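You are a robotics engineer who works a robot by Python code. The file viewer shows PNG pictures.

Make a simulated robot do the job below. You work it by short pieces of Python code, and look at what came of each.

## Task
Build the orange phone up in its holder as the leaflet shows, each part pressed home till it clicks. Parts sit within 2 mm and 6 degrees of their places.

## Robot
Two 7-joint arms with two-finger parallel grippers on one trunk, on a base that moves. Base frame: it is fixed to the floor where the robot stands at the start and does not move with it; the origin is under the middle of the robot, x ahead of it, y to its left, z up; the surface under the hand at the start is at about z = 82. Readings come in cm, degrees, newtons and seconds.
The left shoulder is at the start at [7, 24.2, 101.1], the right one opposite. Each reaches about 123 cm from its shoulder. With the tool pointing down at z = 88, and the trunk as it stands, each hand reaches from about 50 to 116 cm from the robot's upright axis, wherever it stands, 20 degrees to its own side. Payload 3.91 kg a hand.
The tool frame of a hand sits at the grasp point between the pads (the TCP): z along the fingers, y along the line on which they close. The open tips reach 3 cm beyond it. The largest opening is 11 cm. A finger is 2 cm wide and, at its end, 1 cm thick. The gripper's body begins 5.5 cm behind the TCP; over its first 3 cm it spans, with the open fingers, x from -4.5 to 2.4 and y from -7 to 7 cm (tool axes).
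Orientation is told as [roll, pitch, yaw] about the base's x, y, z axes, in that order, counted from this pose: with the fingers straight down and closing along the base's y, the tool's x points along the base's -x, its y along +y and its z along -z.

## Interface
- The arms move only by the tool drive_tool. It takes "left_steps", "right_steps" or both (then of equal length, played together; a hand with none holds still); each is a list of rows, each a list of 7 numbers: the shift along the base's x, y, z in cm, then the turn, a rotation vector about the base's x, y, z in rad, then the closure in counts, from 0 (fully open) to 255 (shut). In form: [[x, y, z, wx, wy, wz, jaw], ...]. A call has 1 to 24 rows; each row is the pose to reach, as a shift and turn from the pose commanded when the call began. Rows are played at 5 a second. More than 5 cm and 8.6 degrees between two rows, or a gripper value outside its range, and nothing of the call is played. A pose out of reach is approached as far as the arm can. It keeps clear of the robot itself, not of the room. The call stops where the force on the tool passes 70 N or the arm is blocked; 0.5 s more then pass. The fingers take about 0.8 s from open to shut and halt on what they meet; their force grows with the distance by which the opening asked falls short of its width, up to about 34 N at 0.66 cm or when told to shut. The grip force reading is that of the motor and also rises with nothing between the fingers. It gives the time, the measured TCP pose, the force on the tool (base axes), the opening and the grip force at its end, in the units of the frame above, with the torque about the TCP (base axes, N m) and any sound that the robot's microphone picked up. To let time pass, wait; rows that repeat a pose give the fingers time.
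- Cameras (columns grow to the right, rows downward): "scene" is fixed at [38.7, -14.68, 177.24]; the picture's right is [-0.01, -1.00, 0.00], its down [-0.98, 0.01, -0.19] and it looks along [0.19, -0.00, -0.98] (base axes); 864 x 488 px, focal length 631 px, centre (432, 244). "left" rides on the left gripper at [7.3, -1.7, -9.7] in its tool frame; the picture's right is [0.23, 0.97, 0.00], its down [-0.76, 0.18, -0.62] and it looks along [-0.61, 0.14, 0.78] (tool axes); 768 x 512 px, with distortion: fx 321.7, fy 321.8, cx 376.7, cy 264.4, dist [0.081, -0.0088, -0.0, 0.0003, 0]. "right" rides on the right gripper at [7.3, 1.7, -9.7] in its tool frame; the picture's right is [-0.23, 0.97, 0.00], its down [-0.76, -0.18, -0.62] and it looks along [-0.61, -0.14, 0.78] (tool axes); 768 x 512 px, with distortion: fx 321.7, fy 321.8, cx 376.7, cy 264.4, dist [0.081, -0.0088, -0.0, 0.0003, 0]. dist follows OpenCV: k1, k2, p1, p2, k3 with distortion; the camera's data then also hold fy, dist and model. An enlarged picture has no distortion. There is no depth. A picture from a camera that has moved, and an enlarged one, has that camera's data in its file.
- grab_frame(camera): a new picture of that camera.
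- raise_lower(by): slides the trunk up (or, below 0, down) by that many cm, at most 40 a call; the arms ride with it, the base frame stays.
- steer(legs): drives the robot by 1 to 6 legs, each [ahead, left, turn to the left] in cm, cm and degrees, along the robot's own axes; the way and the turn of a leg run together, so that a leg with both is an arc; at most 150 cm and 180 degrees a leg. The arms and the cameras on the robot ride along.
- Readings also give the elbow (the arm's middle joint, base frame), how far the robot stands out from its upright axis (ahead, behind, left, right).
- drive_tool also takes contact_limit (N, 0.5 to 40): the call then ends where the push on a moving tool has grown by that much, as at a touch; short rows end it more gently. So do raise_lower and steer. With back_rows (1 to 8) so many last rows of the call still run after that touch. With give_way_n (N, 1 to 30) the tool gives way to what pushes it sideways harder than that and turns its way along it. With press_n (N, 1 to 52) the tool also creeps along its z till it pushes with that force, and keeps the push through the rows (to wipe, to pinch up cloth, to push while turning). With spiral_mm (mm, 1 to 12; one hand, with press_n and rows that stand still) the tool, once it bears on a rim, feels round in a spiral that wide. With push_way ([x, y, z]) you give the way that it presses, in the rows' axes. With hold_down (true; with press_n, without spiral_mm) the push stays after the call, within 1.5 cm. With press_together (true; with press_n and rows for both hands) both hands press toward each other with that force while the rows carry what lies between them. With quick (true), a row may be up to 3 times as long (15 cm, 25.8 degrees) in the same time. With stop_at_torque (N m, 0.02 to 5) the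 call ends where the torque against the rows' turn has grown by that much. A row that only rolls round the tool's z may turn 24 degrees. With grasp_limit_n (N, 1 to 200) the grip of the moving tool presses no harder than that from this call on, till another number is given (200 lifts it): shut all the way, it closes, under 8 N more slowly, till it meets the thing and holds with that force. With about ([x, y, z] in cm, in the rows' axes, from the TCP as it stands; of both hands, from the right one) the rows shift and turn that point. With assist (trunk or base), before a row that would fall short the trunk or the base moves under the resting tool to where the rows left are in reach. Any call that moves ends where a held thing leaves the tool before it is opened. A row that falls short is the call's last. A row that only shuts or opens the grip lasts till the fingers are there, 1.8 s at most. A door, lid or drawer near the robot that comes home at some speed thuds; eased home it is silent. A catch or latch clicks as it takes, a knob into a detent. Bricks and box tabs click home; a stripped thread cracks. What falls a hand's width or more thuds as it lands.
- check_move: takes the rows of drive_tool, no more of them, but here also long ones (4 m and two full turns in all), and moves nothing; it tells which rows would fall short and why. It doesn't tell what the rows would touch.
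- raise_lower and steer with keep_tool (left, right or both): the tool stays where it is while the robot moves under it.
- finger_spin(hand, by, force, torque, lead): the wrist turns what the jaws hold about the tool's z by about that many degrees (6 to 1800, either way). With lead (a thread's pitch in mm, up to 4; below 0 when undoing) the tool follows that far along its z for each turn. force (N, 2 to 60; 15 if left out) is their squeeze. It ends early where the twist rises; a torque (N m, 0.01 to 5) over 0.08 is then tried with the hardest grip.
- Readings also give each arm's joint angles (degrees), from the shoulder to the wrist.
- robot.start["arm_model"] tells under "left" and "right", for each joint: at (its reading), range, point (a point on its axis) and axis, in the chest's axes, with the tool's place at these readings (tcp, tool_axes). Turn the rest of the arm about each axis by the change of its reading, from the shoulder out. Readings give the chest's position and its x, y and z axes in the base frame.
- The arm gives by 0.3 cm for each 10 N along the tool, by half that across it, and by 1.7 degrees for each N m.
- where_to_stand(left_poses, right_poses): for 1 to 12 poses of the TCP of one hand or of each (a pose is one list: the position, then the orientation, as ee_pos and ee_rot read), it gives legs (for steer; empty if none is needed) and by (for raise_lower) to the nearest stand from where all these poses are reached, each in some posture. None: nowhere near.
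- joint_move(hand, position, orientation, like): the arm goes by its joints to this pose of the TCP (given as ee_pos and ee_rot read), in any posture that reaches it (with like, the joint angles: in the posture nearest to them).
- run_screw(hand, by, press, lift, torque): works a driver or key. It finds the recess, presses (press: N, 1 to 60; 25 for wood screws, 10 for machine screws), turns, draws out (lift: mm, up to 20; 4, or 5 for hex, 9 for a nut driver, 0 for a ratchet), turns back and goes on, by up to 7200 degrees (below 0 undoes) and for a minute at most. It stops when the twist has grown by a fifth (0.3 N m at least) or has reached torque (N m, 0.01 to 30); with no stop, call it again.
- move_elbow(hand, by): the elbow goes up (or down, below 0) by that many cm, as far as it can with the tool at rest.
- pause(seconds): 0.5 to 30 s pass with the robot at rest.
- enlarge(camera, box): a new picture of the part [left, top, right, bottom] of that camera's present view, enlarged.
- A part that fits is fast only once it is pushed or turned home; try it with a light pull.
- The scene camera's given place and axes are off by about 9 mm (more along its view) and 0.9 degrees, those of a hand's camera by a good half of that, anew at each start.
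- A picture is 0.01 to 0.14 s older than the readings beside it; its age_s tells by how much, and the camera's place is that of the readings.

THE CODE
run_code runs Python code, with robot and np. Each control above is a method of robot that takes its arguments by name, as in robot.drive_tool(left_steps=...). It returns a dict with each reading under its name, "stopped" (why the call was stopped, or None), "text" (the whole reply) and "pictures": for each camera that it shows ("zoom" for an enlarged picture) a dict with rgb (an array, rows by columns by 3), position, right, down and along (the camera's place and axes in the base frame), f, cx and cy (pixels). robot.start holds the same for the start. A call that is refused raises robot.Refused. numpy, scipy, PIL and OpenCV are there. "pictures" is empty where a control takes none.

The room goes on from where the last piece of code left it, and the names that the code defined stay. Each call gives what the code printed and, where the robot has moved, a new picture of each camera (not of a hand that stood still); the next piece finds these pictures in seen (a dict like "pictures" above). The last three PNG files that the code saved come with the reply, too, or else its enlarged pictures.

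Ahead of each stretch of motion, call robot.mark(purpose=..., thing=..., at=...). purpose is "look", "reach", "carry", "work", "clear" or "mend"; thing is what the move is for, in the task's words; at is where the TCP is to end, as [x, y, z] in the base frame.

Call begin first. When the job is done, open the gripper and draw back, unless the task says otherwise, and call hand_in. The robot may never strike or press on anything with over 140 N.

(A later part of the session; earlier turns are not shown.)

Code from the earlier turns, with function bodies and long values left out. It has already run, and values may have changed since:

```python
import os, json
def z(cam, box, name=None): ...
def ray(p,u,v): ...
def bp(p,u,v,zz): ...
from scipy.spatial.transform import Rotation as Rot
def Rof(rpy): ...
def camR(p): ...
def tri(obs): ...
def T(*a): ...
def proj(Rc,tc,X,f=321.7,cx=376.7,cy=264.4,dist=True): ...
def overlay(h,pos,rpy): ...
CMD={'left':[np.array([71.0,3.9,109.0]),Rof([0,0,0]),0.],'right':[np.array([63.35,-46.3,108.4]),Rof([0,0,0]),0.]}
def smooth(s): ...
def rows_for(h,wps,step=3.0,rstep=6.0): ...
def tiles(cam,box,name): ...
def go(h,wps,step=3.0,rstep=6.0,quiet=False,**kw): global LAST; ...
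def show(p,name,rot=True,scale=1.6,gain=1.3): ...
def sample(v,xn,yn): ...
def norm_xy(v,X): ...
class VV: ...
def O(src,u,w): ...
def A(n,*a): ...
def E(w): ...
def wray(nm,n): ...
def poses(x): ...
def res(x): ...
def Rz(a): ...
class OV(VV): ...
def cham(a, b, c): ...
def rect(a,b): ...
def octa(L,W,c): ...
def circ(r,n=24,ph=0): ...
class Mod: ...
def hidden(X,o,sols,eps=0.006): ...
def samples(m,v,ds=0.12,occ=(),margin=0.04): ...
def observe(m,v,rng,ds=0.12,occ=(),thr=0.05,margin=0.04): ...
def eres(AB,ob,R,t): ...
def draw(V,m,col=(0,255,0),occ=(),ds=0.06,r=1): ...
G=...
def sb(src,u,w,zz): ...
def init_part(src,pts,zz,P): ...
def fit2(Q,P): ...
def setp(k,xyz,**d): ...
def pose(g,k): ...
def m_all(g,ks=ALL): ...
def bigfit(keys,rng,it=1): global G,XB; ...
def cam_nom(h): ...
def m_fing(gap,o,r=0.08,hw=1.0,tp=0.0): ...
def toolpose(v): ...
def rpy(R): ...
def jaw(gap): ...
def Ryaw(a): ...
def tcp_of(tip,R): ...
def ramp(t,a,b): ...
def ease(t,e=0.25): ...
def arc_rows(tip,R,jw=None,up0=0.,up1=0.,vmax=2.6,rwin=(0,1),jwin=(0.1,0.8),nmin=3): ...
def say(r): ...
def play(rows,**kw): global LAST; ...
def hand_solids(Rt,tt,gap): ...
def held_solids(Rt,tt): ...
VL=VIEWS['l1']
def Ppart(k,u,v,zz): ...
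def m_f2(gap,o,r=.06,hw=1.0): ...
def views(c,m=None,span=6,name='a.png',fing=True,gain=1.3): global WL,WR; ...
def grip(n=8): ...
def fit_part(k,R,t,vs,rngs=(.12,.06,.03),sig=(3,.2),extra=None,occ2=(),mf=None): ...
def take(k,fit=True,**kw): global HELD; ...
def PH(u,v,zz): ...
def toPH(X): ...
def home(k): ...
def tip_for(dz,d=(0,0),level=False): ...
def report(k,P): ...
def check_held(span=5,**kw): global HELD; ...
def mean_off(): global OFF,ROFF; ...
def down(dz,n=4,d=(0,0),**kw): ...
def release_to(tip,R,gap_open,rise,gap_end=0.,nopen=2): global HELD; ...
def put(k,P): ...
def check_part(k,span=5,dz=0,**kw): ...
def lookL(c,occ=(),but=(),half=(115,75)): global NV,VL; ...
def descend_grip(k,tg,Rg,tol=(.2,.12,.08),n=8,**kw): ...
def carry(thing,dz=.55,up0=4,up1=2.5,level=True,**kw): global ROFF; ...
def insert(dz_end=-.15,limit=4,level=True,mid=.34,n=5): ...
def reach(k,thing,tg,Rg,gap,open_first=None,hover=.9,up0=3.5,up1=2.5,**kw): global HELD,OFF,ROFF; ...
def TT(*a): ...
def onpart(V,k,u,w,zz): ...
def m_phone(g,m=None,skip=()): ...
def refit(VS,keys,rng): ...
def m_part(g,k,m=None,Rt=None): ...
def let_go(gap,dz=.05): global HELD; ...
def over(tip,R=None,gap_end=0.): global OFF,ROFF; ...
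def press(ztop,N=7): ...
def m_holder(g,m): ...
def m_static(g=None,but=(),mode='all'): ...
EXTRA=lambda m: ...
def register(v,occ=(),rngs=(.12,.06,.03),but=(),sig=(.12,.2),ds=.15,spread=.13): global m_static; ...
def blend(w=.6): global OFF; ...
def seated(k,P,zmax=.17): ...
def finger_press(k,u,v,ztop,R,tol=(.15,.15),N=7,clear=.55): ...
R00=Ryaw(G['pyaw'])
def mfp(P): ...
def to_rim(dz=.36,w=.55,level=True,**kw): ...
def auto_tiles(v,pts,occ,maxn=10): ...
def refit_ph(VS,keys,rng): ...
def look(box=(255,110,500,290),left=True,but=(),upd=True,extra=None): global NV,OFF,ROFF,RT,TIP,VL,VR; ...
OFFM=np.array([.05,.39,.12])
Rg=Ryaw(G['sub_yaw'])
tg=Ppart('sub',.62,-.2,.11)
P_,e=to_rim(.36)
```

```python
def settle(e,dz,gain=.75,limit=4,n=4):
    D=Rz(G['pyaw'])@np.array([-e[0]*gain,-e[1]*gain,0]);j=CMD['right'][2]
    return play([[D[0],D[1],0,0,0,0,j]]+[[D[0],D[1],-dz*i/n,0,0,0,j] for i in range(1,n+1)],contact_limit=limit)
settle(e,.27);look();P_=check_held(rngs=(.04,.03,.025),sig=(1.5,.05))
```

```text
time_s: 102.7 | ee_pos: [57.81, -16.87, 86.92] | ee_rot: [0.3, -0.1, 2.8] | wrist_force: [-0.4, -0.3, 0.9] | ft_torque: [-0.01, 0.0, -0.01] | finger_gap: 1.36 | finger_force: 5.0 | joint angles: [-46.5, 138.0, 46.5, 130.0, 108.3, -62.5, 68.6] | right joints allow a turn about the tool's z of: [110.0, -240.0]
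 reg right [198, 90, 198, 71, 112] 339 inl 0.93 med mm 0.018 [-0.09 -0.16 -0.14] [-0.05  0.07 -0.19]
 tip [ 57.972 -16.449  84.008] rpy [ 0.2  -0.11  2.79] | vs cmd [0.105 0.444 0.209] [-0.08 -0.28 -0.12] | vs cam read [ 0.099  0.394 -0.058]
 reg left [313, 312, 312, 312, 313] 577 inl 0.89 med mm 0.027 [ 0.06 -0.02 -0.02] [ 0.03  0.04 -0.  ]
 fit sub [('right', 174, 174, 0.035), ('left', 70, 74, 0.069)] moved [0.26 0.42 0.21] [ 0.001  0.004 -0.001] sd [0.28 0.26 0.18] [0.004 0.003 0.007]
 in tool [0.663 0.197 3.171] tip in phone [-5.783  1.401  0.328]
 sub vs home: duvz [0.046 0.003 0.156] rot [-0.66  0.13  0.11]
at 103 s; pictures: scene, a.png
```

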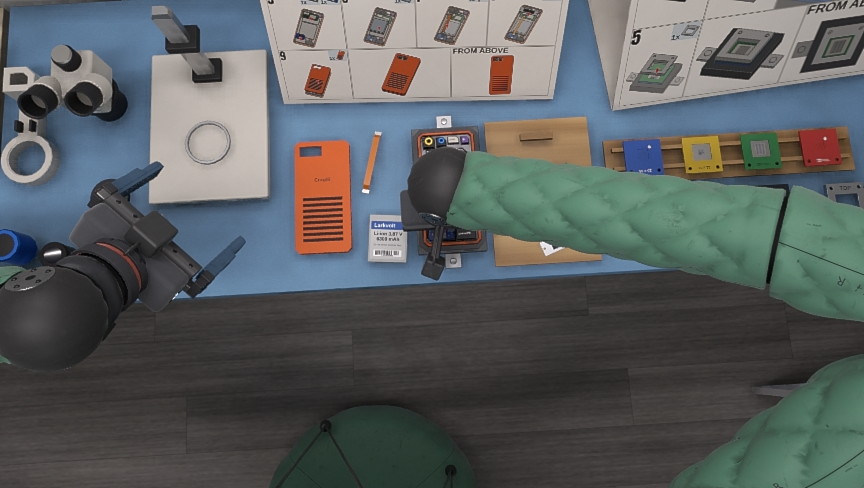

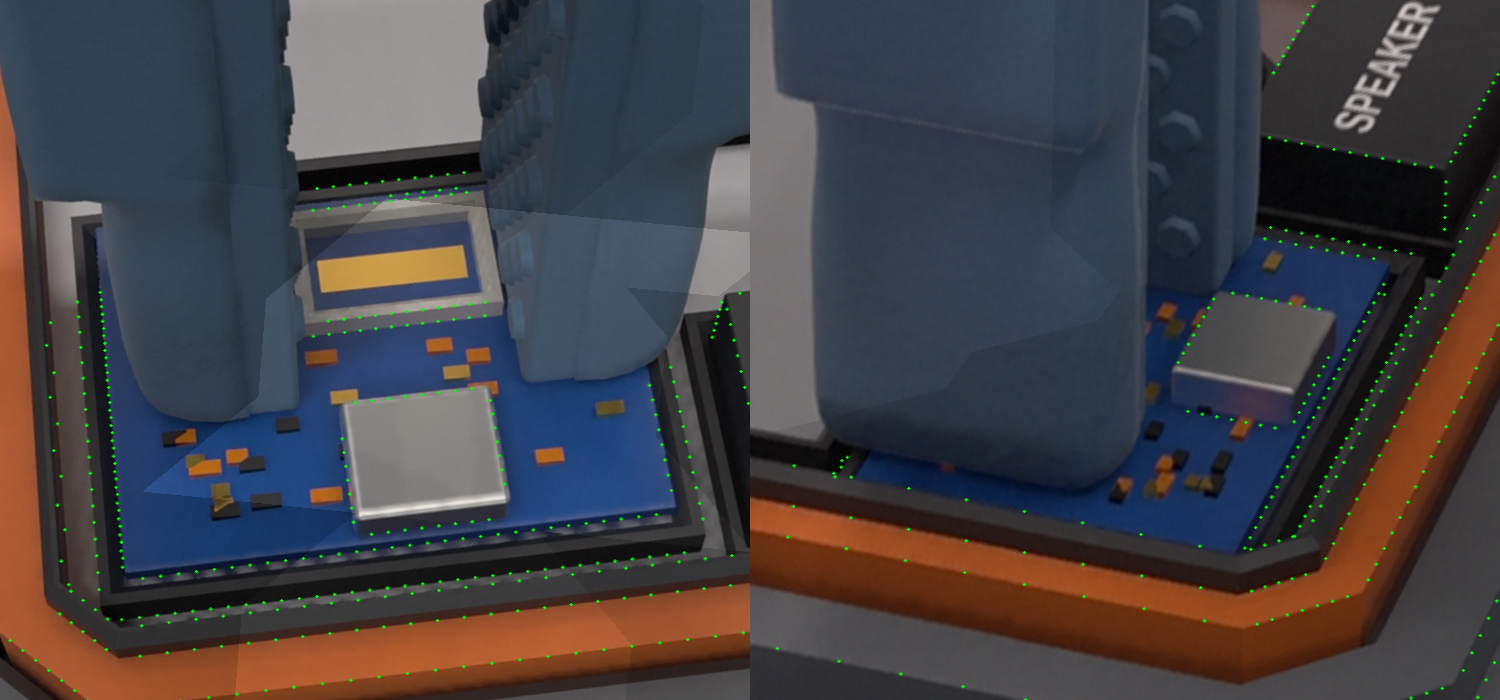

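```python
let_go(1.8,.1);look(but=('sub',));P_=check_part('sub',dz=.13,rngs=(.08,.05,.025),sig=(3,.1));os.replace('a.png','b.png')
if seated('sub',P_): finger_press('sub',-6.75,1.4,.43,R00,tol=(.25,.25),N=9)
```

```text
time_s: 103.6 | ee_pos: [57.84, -16.99, 86.95] | ee_rot: [0.3, 0.0, 2.8] | wrist_force: [-0.6, -0.7, 0.1] | ft_torque: [0.02, -0.01, 0.0] | finger_gap: 1.78 | finger_force: 0.0 | joint angles: [-46.4, 137.9, 46.5, 129.9, 108.4, -62.6, 68.5] | right joints allow a turn about the tool's z of: [110.0, -240.0]
 reg right [165, 127, 90, 99, 60] 266 inl 0.93 med mm 0.015 [-0.11 -0.05 -0.01] [ 0.12  0.   -0.13]
 tip [ 57.973 -16.489  84.064] rpy [ 0.22 -0.14  2.8 ] | vs cmd [0.105 0.403 0.165] [-0.06 -0.31 -0.11] | vs cam read [ 0.249  0.342 -0.038]
 reg left [329, 330, 329, 331, 333] 597 inl 0.89 med mm 0.032 [ 0.04 -0.03 -0.02] [ 0.02  0.05 -0.02]
 fit sub [('right', 174, 174, 0.043), ('left', 75, 75, 0.066)] moved [-0.6   0.32 -0.47] [ 0.026  0.018 -0.025] sd [0.31 0.26 0.15] [0.005 0.002 0.008]
 sub vs home: duvz [0.026 0.016 0.105] rot [-0.58  0.35 -0.47]
 tip in phone [-5.784  1.362  0.384]
time_s: 105.1 | ee_pos: [56.98, -16.87, 87.53] | ee_rot: [0.1, 0.2, 2.8] | wrist_force: [-0.1, -0.6, -0.5] | ft_torque: [0.0, -0.01, 0.01] | finger_gap: 0.0 | finger_force: 0.1 | joint angles: [-45.9, 137.5, 47.0, 130.9, 108.8, -63.3, 69.0] | right joints allow a turn about the tool's z of: [110.0, -240.0]
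 reg right [200, 86, 138, 83, 149] 346 inl 0.85 med mm 0.019 [-0.1  -0.15  0.02] [-0.07  0.04  0.03]
 tip [ 57.046 -16.461  84.632] rpy [0.04 0.11 2.8 ] | vs cmd [0.096 0.425 0.091] [ 0.03  0.11 -0.01] | vs cam read [0.094 0.388 0.119]
[-6.70818358  1.43492426  0.95106835]
time_s: 106.6 | ee_pos: [57.08, -16.91, 87.12] | ee_rot: [0.1, 0.2, 2.8] | wrist_force: [0.1, -1.7, 6.6] | ft_torque: [-0.05, -0.01, -0.05] | finger_gap: 0.0 | finger_force: 0.0 | joint angles: [-46.2, 137.7, 46.7, 130.9, 108.4, -62.8, 69.3] | right joints allow a turn about the tool's z of: [100.0, -240.0] | heard: snap
 reg right [194, 68, 127, 104, 179] 344 inl 0.86 med mm 0.024 [-0.01 -0.1  -0.02] [-0.12 -0.    0.02]
 tip [ 57.047 -16.417  84.119] rpy [-0.02  0.05  2.86] | vs cmd [0.093 0.472 0.397] [-0.02  0.05  0.05] | vs cam read [0.028 0.355 0.108]
 reg left [241, 240, 240, 240, 240] 441 inl 0.85 med mm 0.020 [ 0.07  0.01 -0.01] [0.02 0.05 0.05]
[-6.70559326  1.4789387   0.4386948 ]
at 107 s; pictures: scene, right, b.png, a.png
```

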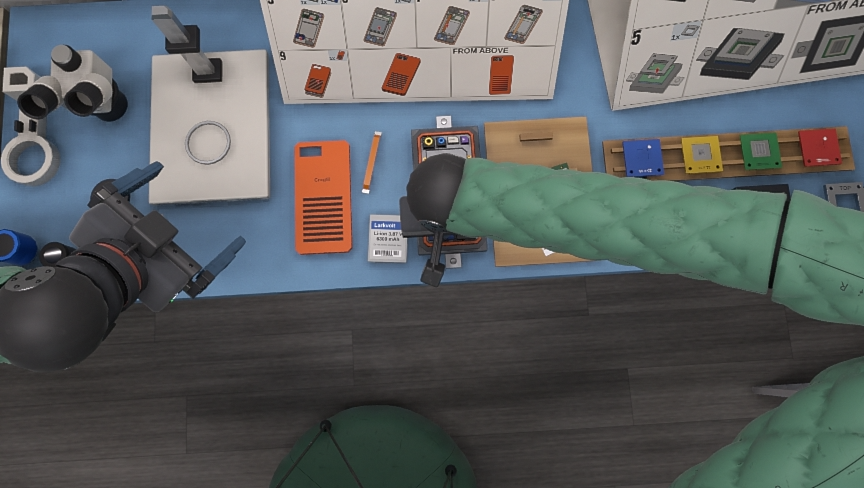

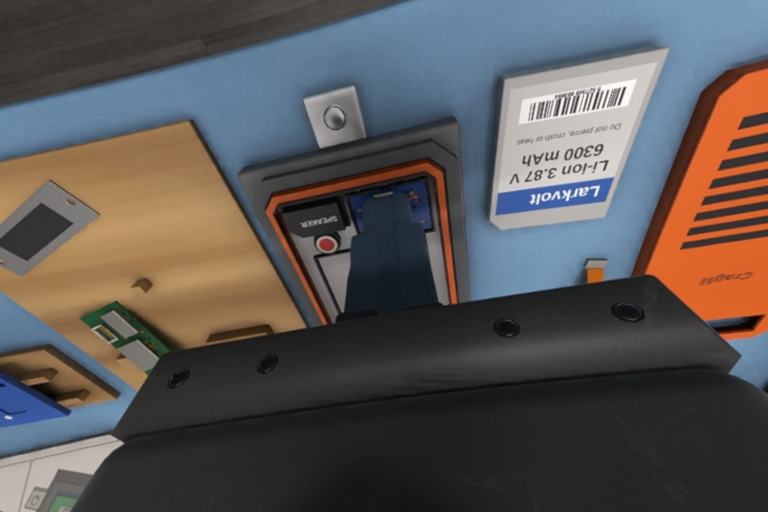

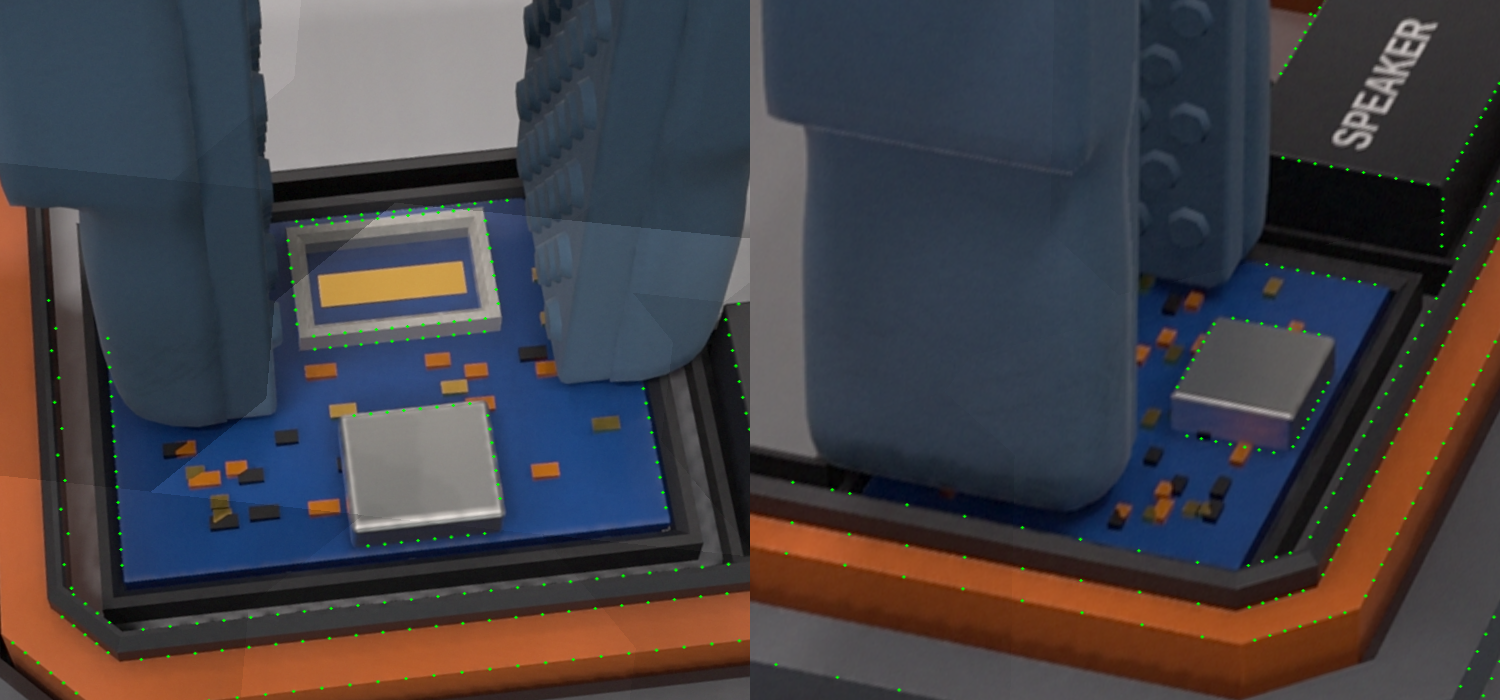

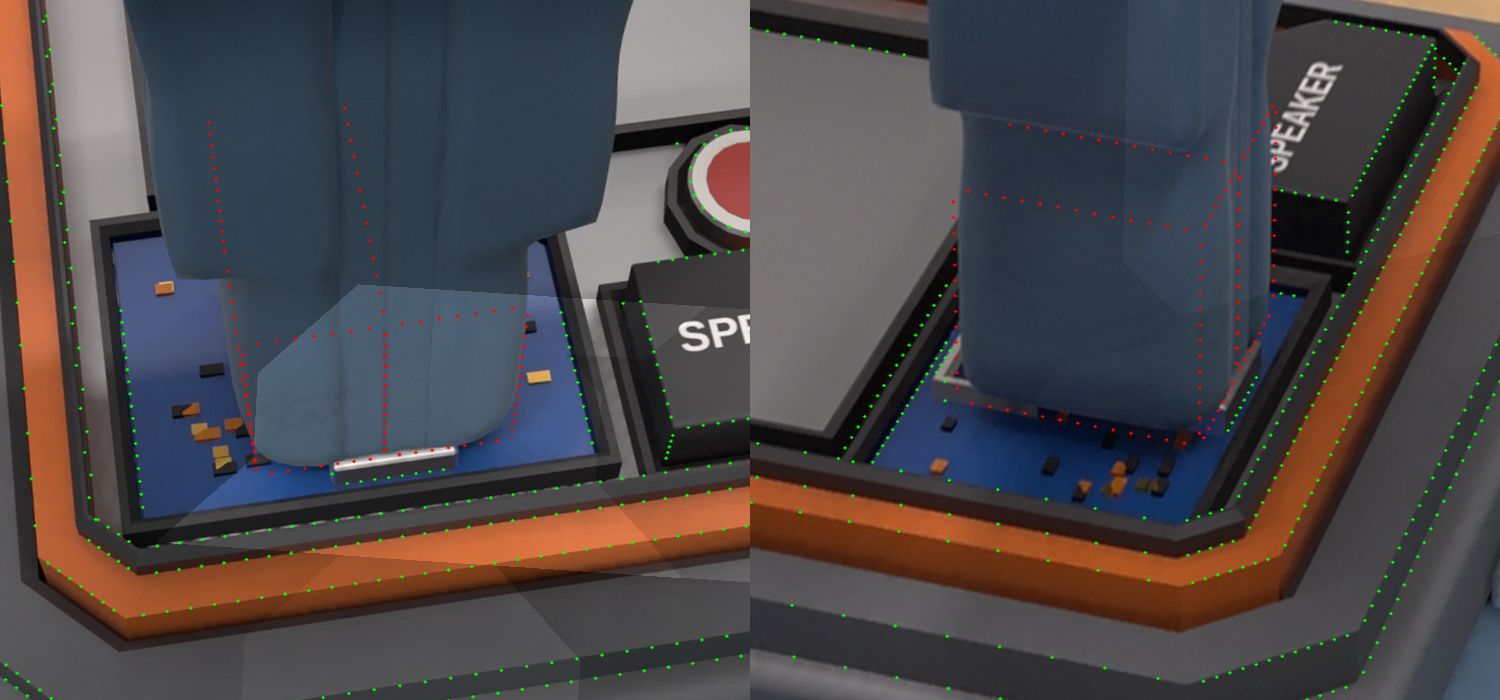

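```python
MODE='table';OFFM=np.array([.07,.40,.12]);OFF=OFFM.copy()
Rg=pose(G,'main')[0]@Ryaw(-90);tg=Ppart('main',G['can1_u'],-.92,.19);print(rpy(Rg))
reach('main','main board',tg,Rg,2.4,hover=.9,up0=4.5,up1=3)
```

```text
[-2.46320267 -9.73157618 16.67921825]
15 every row is in reach
time_s: 110.1 | ee_pos: [64.25, -35.38, 87.22] | ee_rot: [-2.5, -9.8, 16.5] | wrist_force: [-0.3, 0.3, 0.2] | ft_torque: [0.01, 0.02, 0.0] | finger_gap: 2.46 | finger_force: 0.0 | joint angles: [-41.4, 118.4, 38.9, 125.0, 95.6, -66.8, 38.1] | right joints allow a turn about the tool's z of: [130.0, -210.0]
 reg right [91, 202, 90, 92, 17] 407 inl 0.87 med mm 0.025 [-0.01 -0.14  0.01] [0.15 0.1  0.04]
 tip [ 64.984 -34.865  84.362] rpy [-2.56 -9.88 16.59] | vs cmd [-0.014  0.396  0.089] [-0.05 -0.17 -0.11] | vs cam read [0.291 0.468 0.136]
 reg left [214, 209, 217, 211, 214] 563 inl 0.68 med mm 0.053 [-0.01  0.01 -0.01] [ 0.02 -0.06 -0.06]
err [-0.232 -0.014  0.857]
at 110 s; pictures: scene, right, b.png
```

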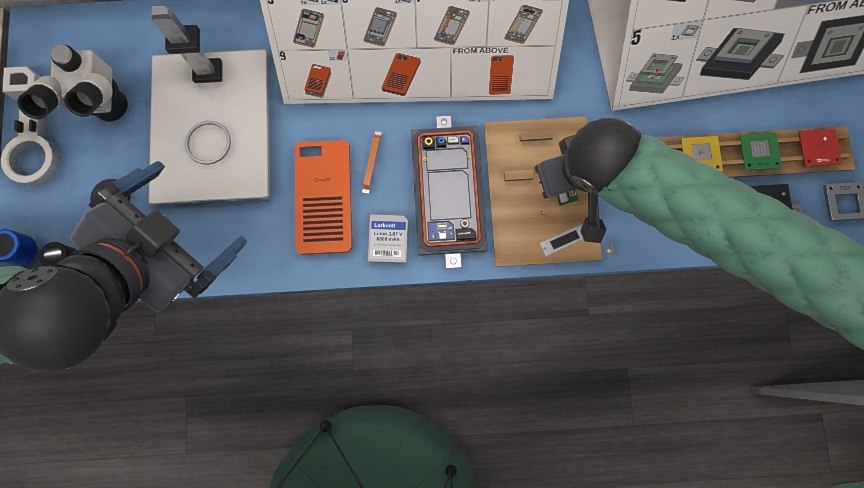

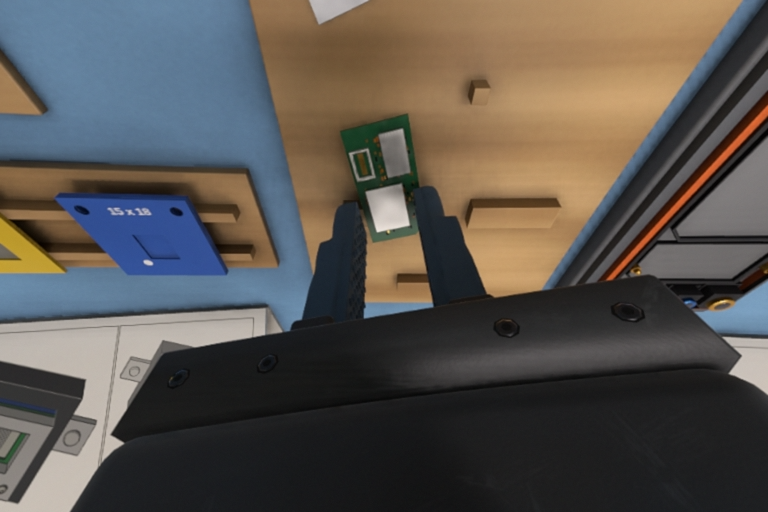

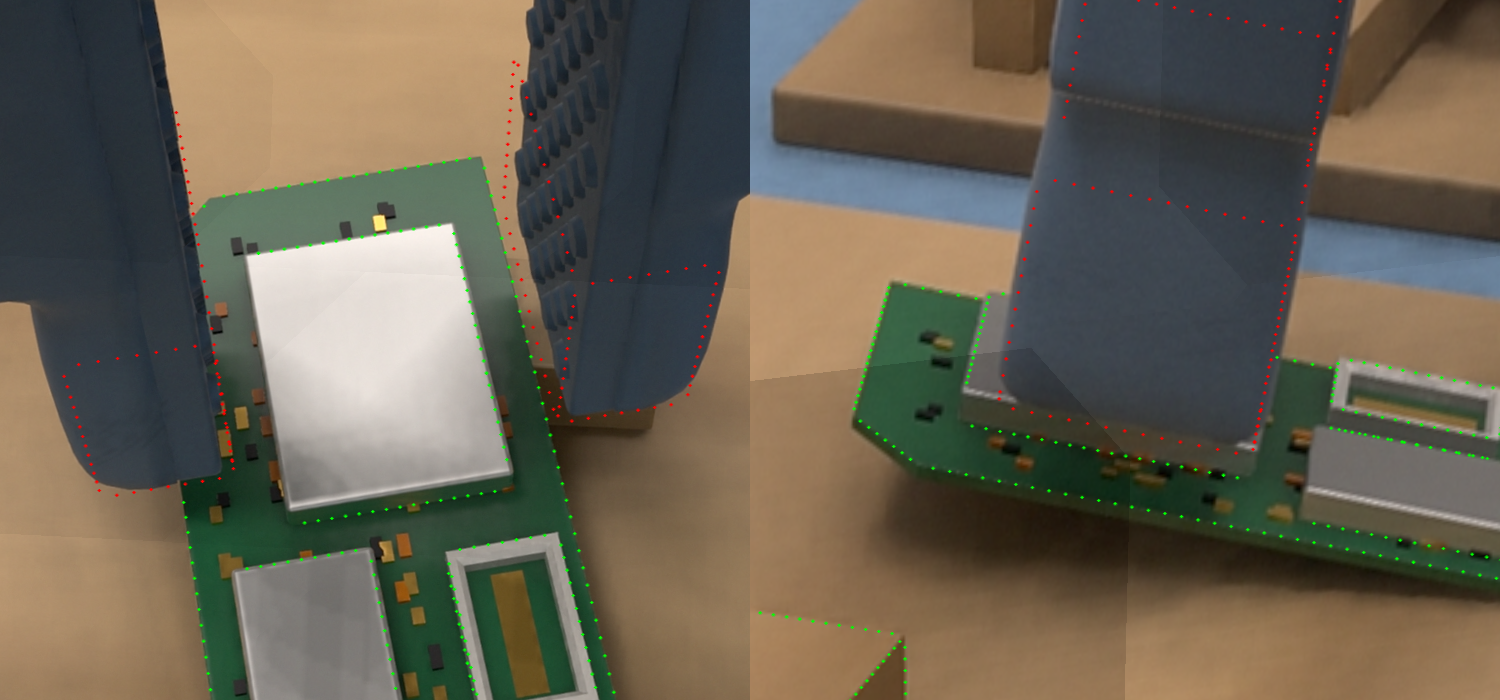

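```python
blend(.6);descend_grip('main',tg-[0,0,.01],Rg,tol=(.2,.13,.07))
```

```text
time_s: 111.0 | ee_pos: [64.67, -35.24, 86.34] | ee_rot: [-2.5, -9.8, 16.5] | wrist_force: [-0.2, 0.2, -0.3] | ft_torque: [-0.02, 0.01, 0.0] | finger_gap: 2.46 | finger_force: 0.0 | joint angles: [-42.8, 118.4, 39.6, 124.8, 94.8, -66.5, 38.3] | right joints allow a turn about the tool's z of: [130.0, -210.0]
 reg right [192, 77, 126, 45, 193] 398 inl 0.85 med mm 0.031 [-0.08 -0.19  0.01] [-0.17 -0.01 -0.03]
 tip [ 65.275 -34.842  83.502] rpy [-2.53 -9.87 16.58] | vs cmd [0.07  0.409 0.088] [-0.07 -0.32 -0.23] | vs cam read [0.003 0.353 0.087]
 err in tool axes [-0.059 -0.009  0.003]
time_s: 112.2 | ee_pos: [64.67, -35.25, 86.33] | ee_rot: [-2.2, -9.7, 16.5] | wrist_force: [0.0, 0.2, 0.1] | mean force: [0.04, 0.06, 0.17] | ft_torque: [-0.02, 0.01, -0.03] | finger_gap: 1.77 | finger_force: 5.0 | joint angles: [-42.8, 118.3, 39.6, 124.7, 95.0, -66.5, 38.2] | right joints allow a turn about the tool's z of: [130.0, -210.0]
 reg right [101, 101, 42, 96, 101] 195 inl 0.87 med mm 0.030 [ 0.01 -0.07  0.02] [0.03 0.01 0.02]
 tip [ 65.27  -34.845  83.498] rpy [-2.27 -9.66 16.51] | vs cmd [0.08  0.397 0.086] [ 0.11 -0.04 -0.24] | vs cam read [0.164 0.394 0.118]
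 reg left [164, 163, 166, 163, 165] 399 inl 0.70 med mm 0.054 [ 0. -0. -0.] [ 0.   -0.05 -0.05]
 fit main [('right', 365, 365, 0.023), ('left', 345, 347, 0.048)] moved [-0.6   0.28  0.04] [-0.013 -0.015  0.022] sd [0.14 0.07 0.07] [0.002 0.002 0.003]
 in tool [0.985 0.181 3.152]
at 112 s; pictures: scene, right, a.png
```

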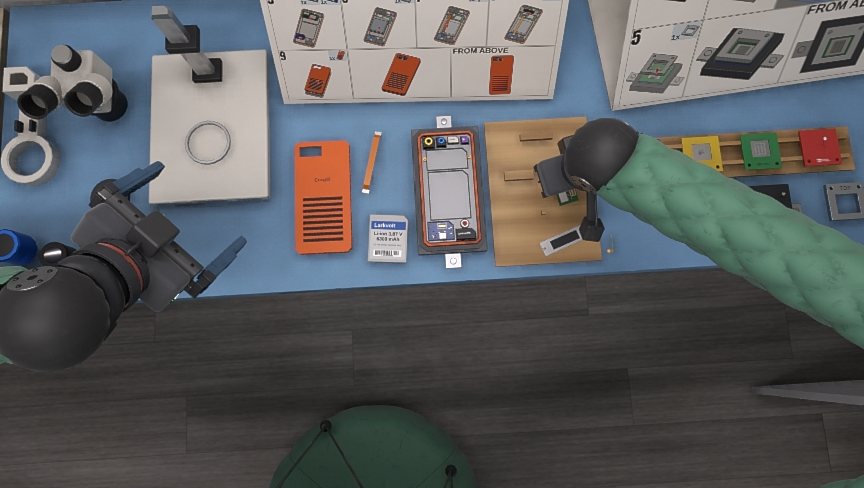

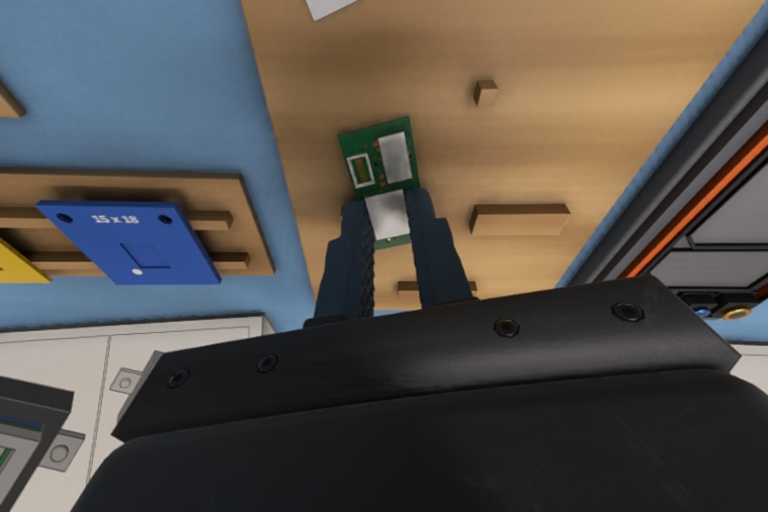

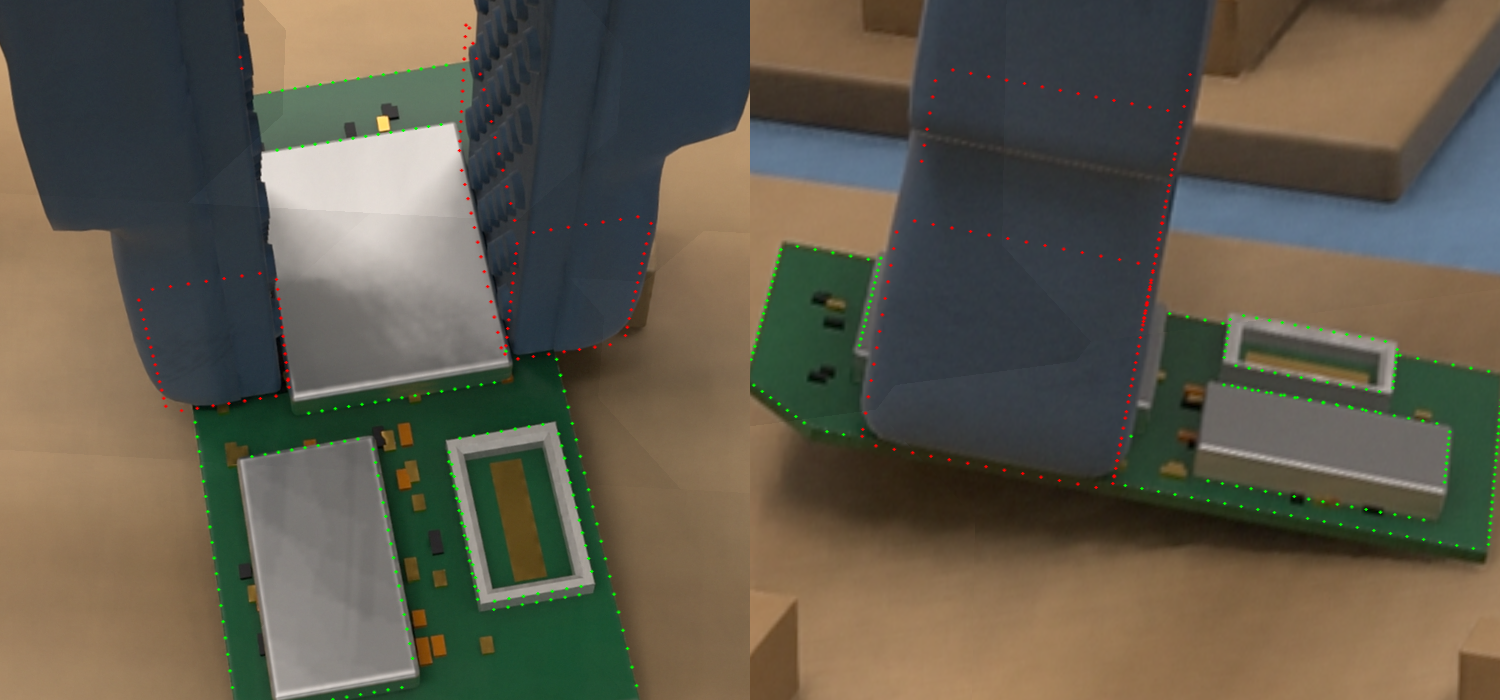

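```python
MODE='phone';OFF=OFFM.copy();P_=carry('main board',dz=1.25,up0=4.5,up1=3,rwin=(.1,.9));P_=check_held(span=9,rngs=(.04,.03,.025),sig=(1.5,.05))
```

```text
19 [  0.    0.  -87.5] every row is in reach
time_s: 116.5 | ee_pos: [68.07, -18.58, 87.85] | ee_rot: [0.1, 0.1, -87.6] | wrist_force: [0.9, -0.3, -0.7] | ft_torque: [-0.02, -0.02, 0.01] | finger_gap: 1.77 | finger_force: 4.9 | joint angles: [-47.3, 141.7, 43.8, 117.0, 113.8, -62.5, 146.9] | right joints allow a turn about the tool's z of: [30.0, -320.0]
 reg right [537, 315, 535, 100, 238] 946 inl 0.90 med mm 0.020 [-0.07 -0.03 -0.08] [-0.06  0.11  0.  ]
 tip [ 68.159 -18.159  84.985] rpy [  0.01   0.01 -87.39] | vs cmd [0.056 0.578 0.023] [ 0.01 -0.01  0.1 ] | vs cam read [0.067 0.478 0.106]
 reg left [397, 398, 392, 397, 394] 681 inl 0.88 med mm 0.032 [-0.01 -0.01 -0.01] [ 0.02  0.08 -0.03]
 fit main [('right', 354, 358, 0.031), ('left', 347, 347, 0.05)] moved [-0.55 -0.    0.05] [ 0.001 -0.009 -0.007] sd [0.06 0.13 0.09] [0.003 0.002 0.003]
 in tool [0.976 0.181 3.159] tip in phone [ 4.308 -0.806  1.305]
 main vs home: duvz [-0.006  0.17   1.146] rot [-0.19  0.66  0.14]
 fit main [('right', 372, 379, 0.029), ('left', 341, 342, 0.055)] moved [ 0.06  0.03 -0.08] [-0.002  0.    -0.001] sd [0.06 0.13 0.06] [0.002 0.002 0.003]
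 in tool [0.976 0.179 3.159] tip in phone [ 4.308 -0.806  1.305]
 main vs home: duvz [-0.008  0.17   1.145] rot [-0.13  0.68  0.07]
at 116 s; pictures: scene, right, a.png
```

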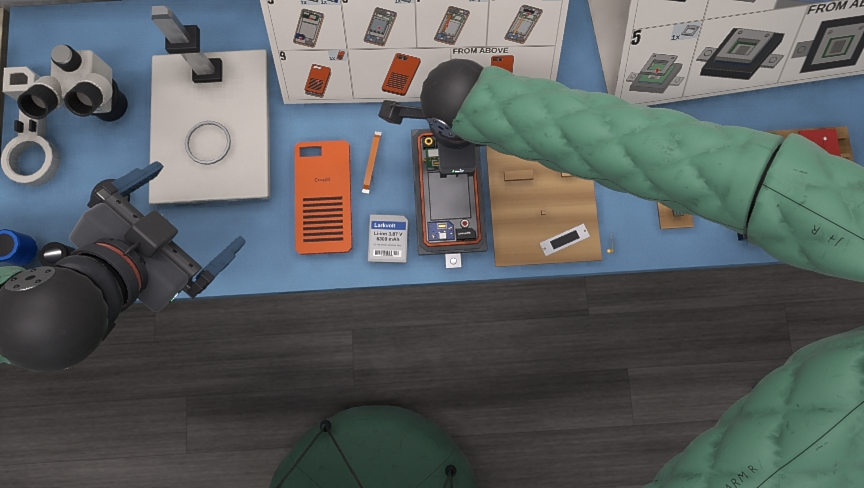

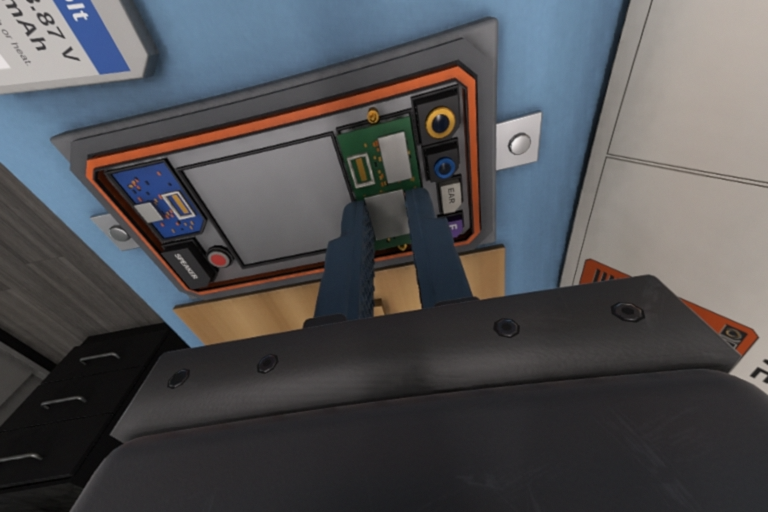

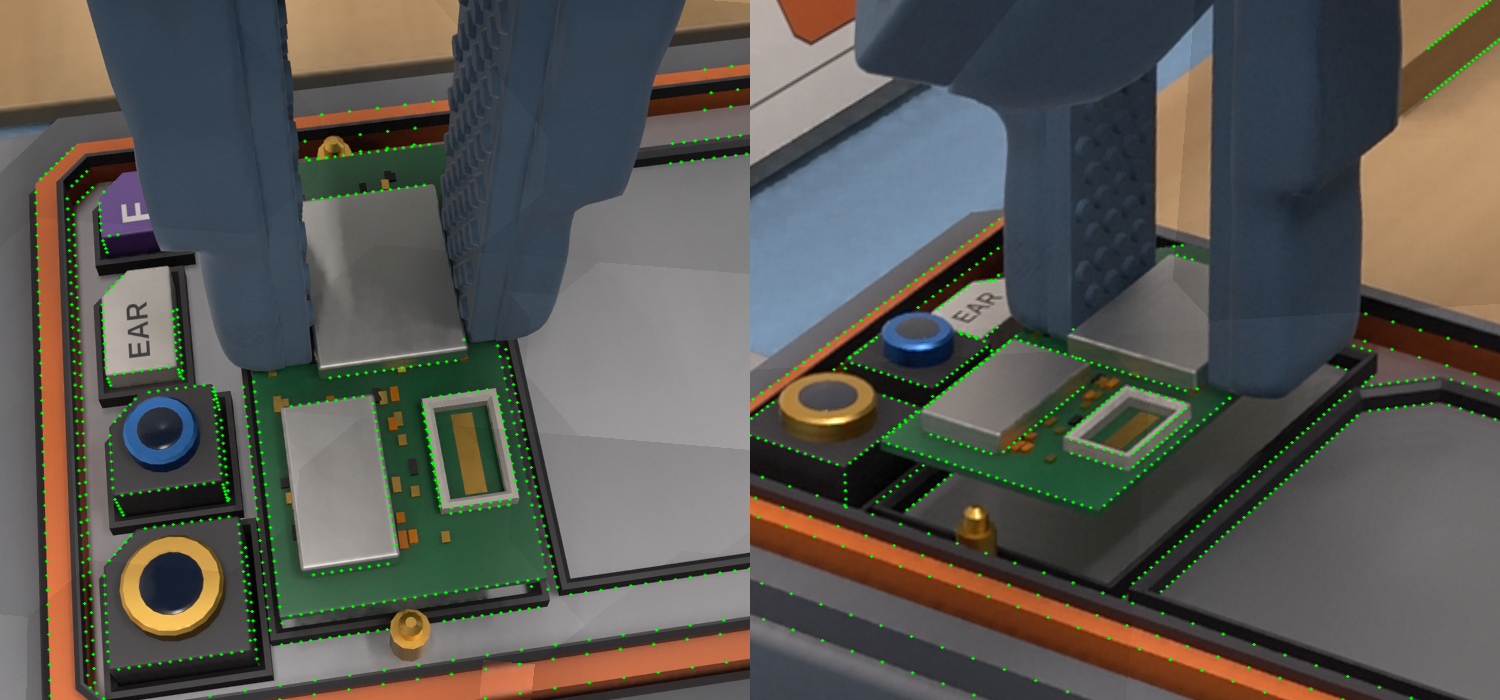

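```python
P_,e=to_rim(.76,w=.65,span=9)
```

```text
time_s: 117.5 | ee_pos: [68.01, -18.79, 87.59] | ee_rot: [0.1, 0.1, -87.6] | wrist_force: [-0.2, 0.0, -0.4] | ft_torque: [0.0, -0.02, -0.02] | finger_gap: 1.77 | finger_force: 5.6 | joint angles: [-47.4, 141.5, 43.6, 117.0, 113.5, -62.4, 146.8] | right joints allow a turn about the tool's z of: [30.0, -320.0]
 reg right [558, 151, 229, 232, 364] 981 inl 0.91 med mm 0.020 [-0.04  0.05 -0.  ] [0.03 0.   0.02]
 tip [ 68.171 -18.387  84.716] rpy [  0.03   0.03 -87.38] | vs cmd [0.056 0.456 0.173] [ 0.04 -0.04  0.18] | vs cam read [0.14  0.391 0.116]
 reg left [416, 418, 416, 416, 412] 706 inl 0.90 med mm 0.028 [-0.01  0.    0.01] [ 0.02  0.07 -0.03]
 fit main [('right', 370, 376, 0.024), ('left', 341, 342, 0.053)] moved [ 0.09 -0.   -0.03] [-0.001 -0.001 -0.005] sd [0.05 0.13 0.06] [0.002 0.002 0.003]
 in tool [0.976 0.178 3.164] tip in phone [ 4.308 -1.035  1.036]
 main vs home: duvz [-0.009 -0.059  0.872] rot [-0.02  0.66  0.04]
at 118 s; pictures: scene, a.png
```

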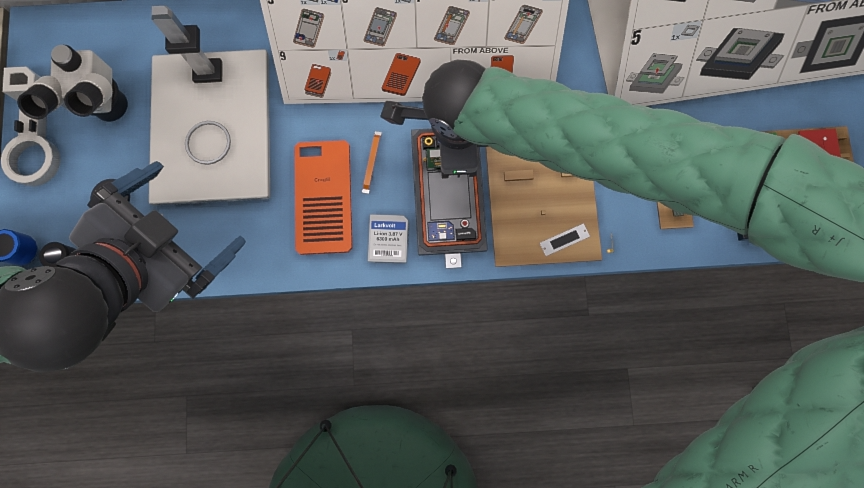

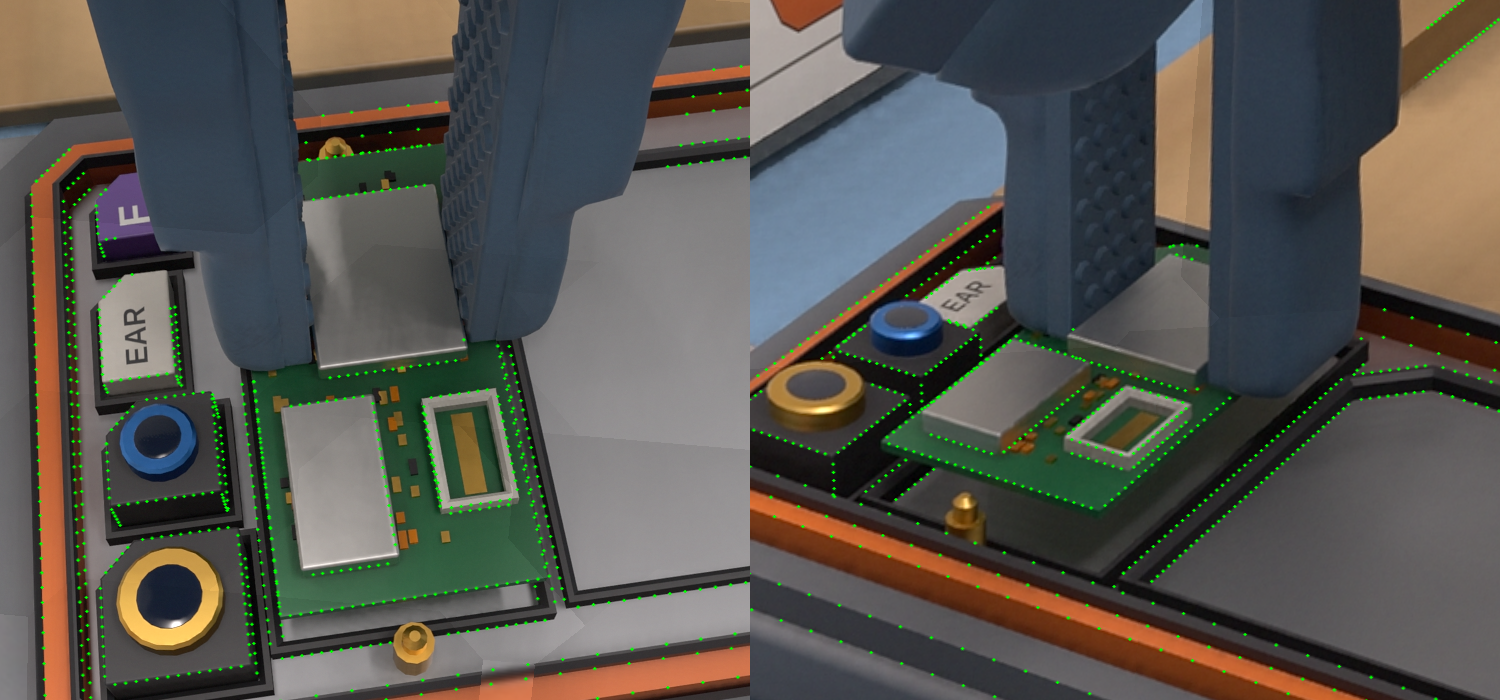

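```python
settle(e,.50,gain=.8,limit=3);look();P_=check_held(span=9,rngs=(.04,.03,.025),sig=(1.5,.05));e=(P_[1]-home('main')[1])@Rz(G['pyaw'])
if np.hypot(*e[:2])<.08 and e[2]<.45 and np.degrees(Rot.from_matrix(home('main')[0].T@P_[0]).magnitude())<1.3:
    settle(e,e[2]-.07,limit=4,n=3);look();P_=check_held(span=9,rngs=(.04,.03,.025),sig=(1.5,.05))
```

```text
time_s: 119.0 | ee_pos: [68.03, -18.81, 87.14] | ee_rot: [0.1, 0.1, -87.6] | wrist_force: [-0.2, 0.1, 0.1] | ft_torque: [0.0, 0.0, -0.02] | finger_gap: 1.77 | finger_force: 5.5 | joint angles: [-47.7, 141.7, 43.4, 117.2, 113.2, -61.9, 147.1] | right joints allow a turn about the tool's z of: [30.0, -320.0]
 reg right [545, 253, 150, 384, 377] 962 inl 0.90 med mm 0.019 [-0.15  0.16 -0.04] [ 0.09 -0.01 -0.07]
 tip [ 68.104 -18.309  84.211] rpy [  0.04   0.02 -87.38] | vs cmd [-0.016  0.487  0.168] [ 0.04 -0.05  0.18] | vs cam read [0.178 0.351 0.049]
 reg left [398, 401, 398, 398, 397] 689 inl 0.88 med mm 0.035 [ 0.01 -0.   -0.01] [ 0.02  0.06 -0.02]
 fit main [('right', 370, 375, 0.037), ('left', 321, 325, 0.047)] moved [-0.19  0.22  0.12] [ 0.002 -0.     0.001] sd [0.07 0.14 0.09] [0.003 0.002 0.003]
 in tool [0.975 0.179 3.163] tip in phone [ 4.246 -0.953  0.531]
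 main vs home: duvz [-0.07   0.022  0.368] rot [-0.2   0.88  0.16]
time_s: 120.1 | ee_pos: [68.18, -18.74, 86.92] | ee_rot: [0.1, 0.1, -87.6] | wrist_force: [-0.3, -0.9, 2.5] | ft_torque: [0.0, 0.01, -0.02] | finger_gap: 1.77 | finger_force: 5.2 | joint angles: [-47.9, 141.8, 43.3, 117.0, 113.1, -61.7, 147.1] | right joints allow a turn about the tool's z of: [20.0, -320.0]
 reg right [451, 343, 562, 99, 241] 983 inl 0.91 med mm 0.019 [-0.06 -0.01 -0.01] [-0.09  0.05  0.03]
 tip [ 68.179 -18.321  83.98 ] rpy [  0.03   0.03 -87.44] | vs cmd [0.006 0.489 0.235] [ 0.05 -0.04  0.12] | vs cam read [0.046 0.42  0.132]
 reg left [391, 390, 387, 389, 386] 685 inl 0.86 med mm 0.035 [-0.04  0.01 -0.04] [ 0.01  0.11 -0.03]
 fit main [('right', 317, 329, 0.029), ('left', 262, 263, 0.043)] moved [ 0.25  0.   -0.19] [-0.003 -0.002 -0.007] sd [0.06 0.15 0.07] [0.002 0.003 0.003]
 in tool [0.974 0.176 3.17 ] tip in phone [ 4.32  -0.969  0.299]
 main vs home: duvz [0.002 0.006 0.13 ] rot [ 0.06  0.89 -0.08]
at 120 s; pictures: scene, right, a.png
```

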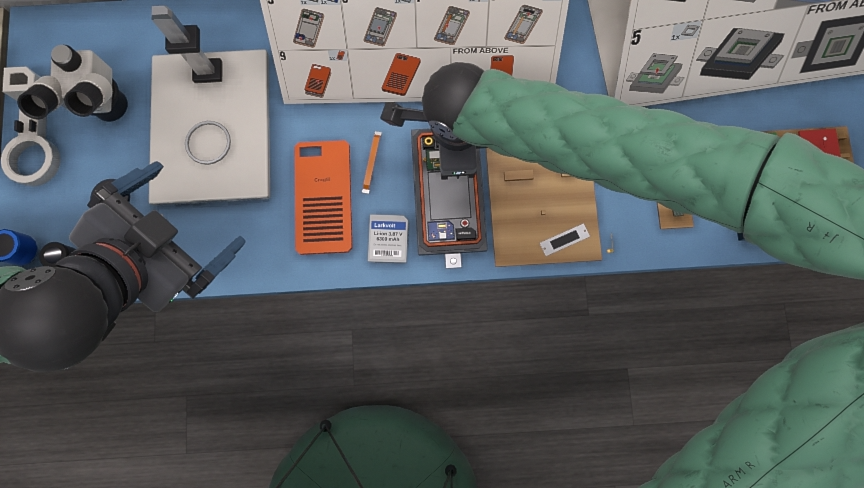

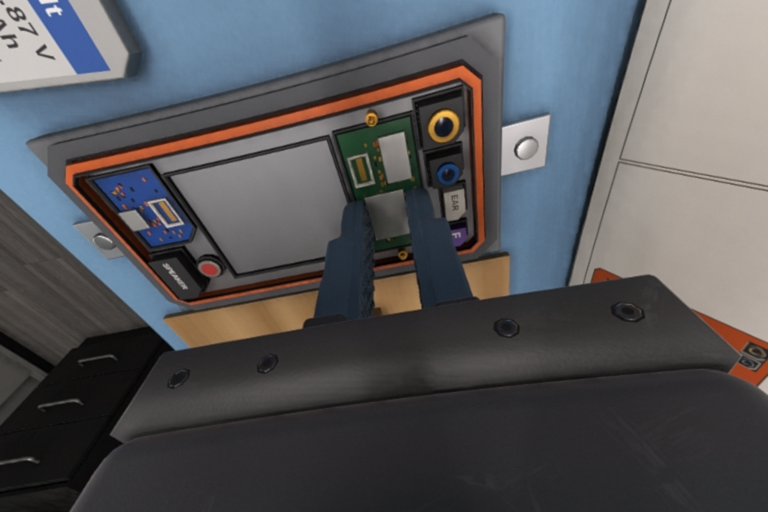

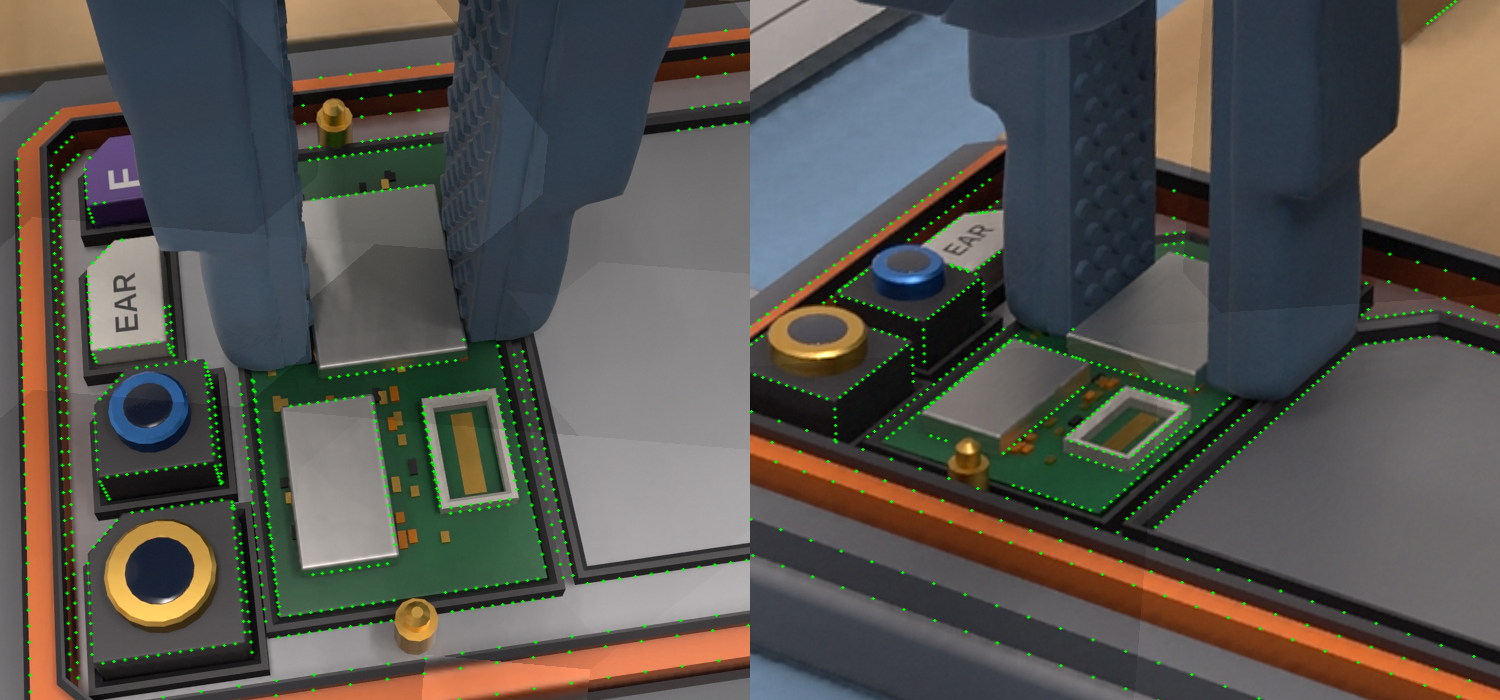

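```python
VPIN=(VR,VL)
let_go(2.2,.12);finger_press('main',4.5,.1,.435,Ryaw(G['pyaw']-90),tol=(.25,.25),N=11)
```

```text
time_s: 121.1 | ee_pos: [68.19, -18.76, 86.92] | ee_rot: [0.0, 0.1, -87.6] | wrist_force: [0.8, 0.9, 1.5] | ft_torque: [-0.01, 0.0, -0.01] | finger_gap: 2.16 | finger_force: 0.1 | joint angles: [-47.9, 141.8, 43.3, 117.0, 113.2, -61.8, 147.0] | right joints allow a turn about the tool's z of: [30.0, -320.0]
time_s: 122.5 | ee_pos: [68.31, -17.64, 87.5] | ee_rot: [-0.2, 0.0, -87.2] | wrist_force: [-0.5, -0.5, -0.1] | ft_torque: [0.01, -0.01, -0.03] | finger_gap: 0.97 | finger_force: 0.1 | joint angles: [-47.8, 143.0, 43.9, 116.5, 114.2, -62.1, 147.1] | right joints allow a turn about the tool's z of: [20.0, -320.0]
 reg right [519, 189, 104, 365, 321] 929 inl 0.88 med mm 0.021 [-0.03  0.03 -0.07] [ 0.03 -0.07 -0.06]
 tip [ 68.362 -17.271  84.567] rpy [ -0.25  -0.1  -87.31] | vs cmd [0.138 0.379 0.021] [-0.11  0.25 -0.13] | vs cam read [0.129 0.313 0.041]
[4.55414389 0.07056589 0.88650328]
time_s: 124.1 | ee_pos: [68.24, -17.49, 87.05] | ee_rot: [-0.1, -0.1, -87.2] | wrist_force: [2.5, -1.6, 6.4] | ft_torque: [-0.03, -0.08, -0.01] | finger_gap: 0.01 | finger_force: 23.2 | joint angles: [-48.1, 143.2, 43.7, 116.6, 113.8, -61.6, 147.4] | right joints allow a turn about the tool's z of: [20.0, -320.0] | heard: snap
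 reg right [288, 127, 215, 348, 414] 907 inl 0.75 med mm 0.053 [-0.39  0.05 -0.09] [-0.06  0.02  0.06]
 tip [ 68.303 -17.207  84.084] rpy [ -0.18  -0.42 -87.2 ] | vs cmd [0.074 0.46  0.353] [-0.43  0.16 -0.01] | vs cam read [0.038 0.329 0.196]
 reg left [386, 386, 385, 386, 318] 666 inl 0.88 med mm 0.037 [-0.05 -0.01 -0.02] [ 0.04  0.06 -0.05]
[4.49788116 0.13741689 0.40385767]
at 124 s; pictures: scene, right, a.png
```

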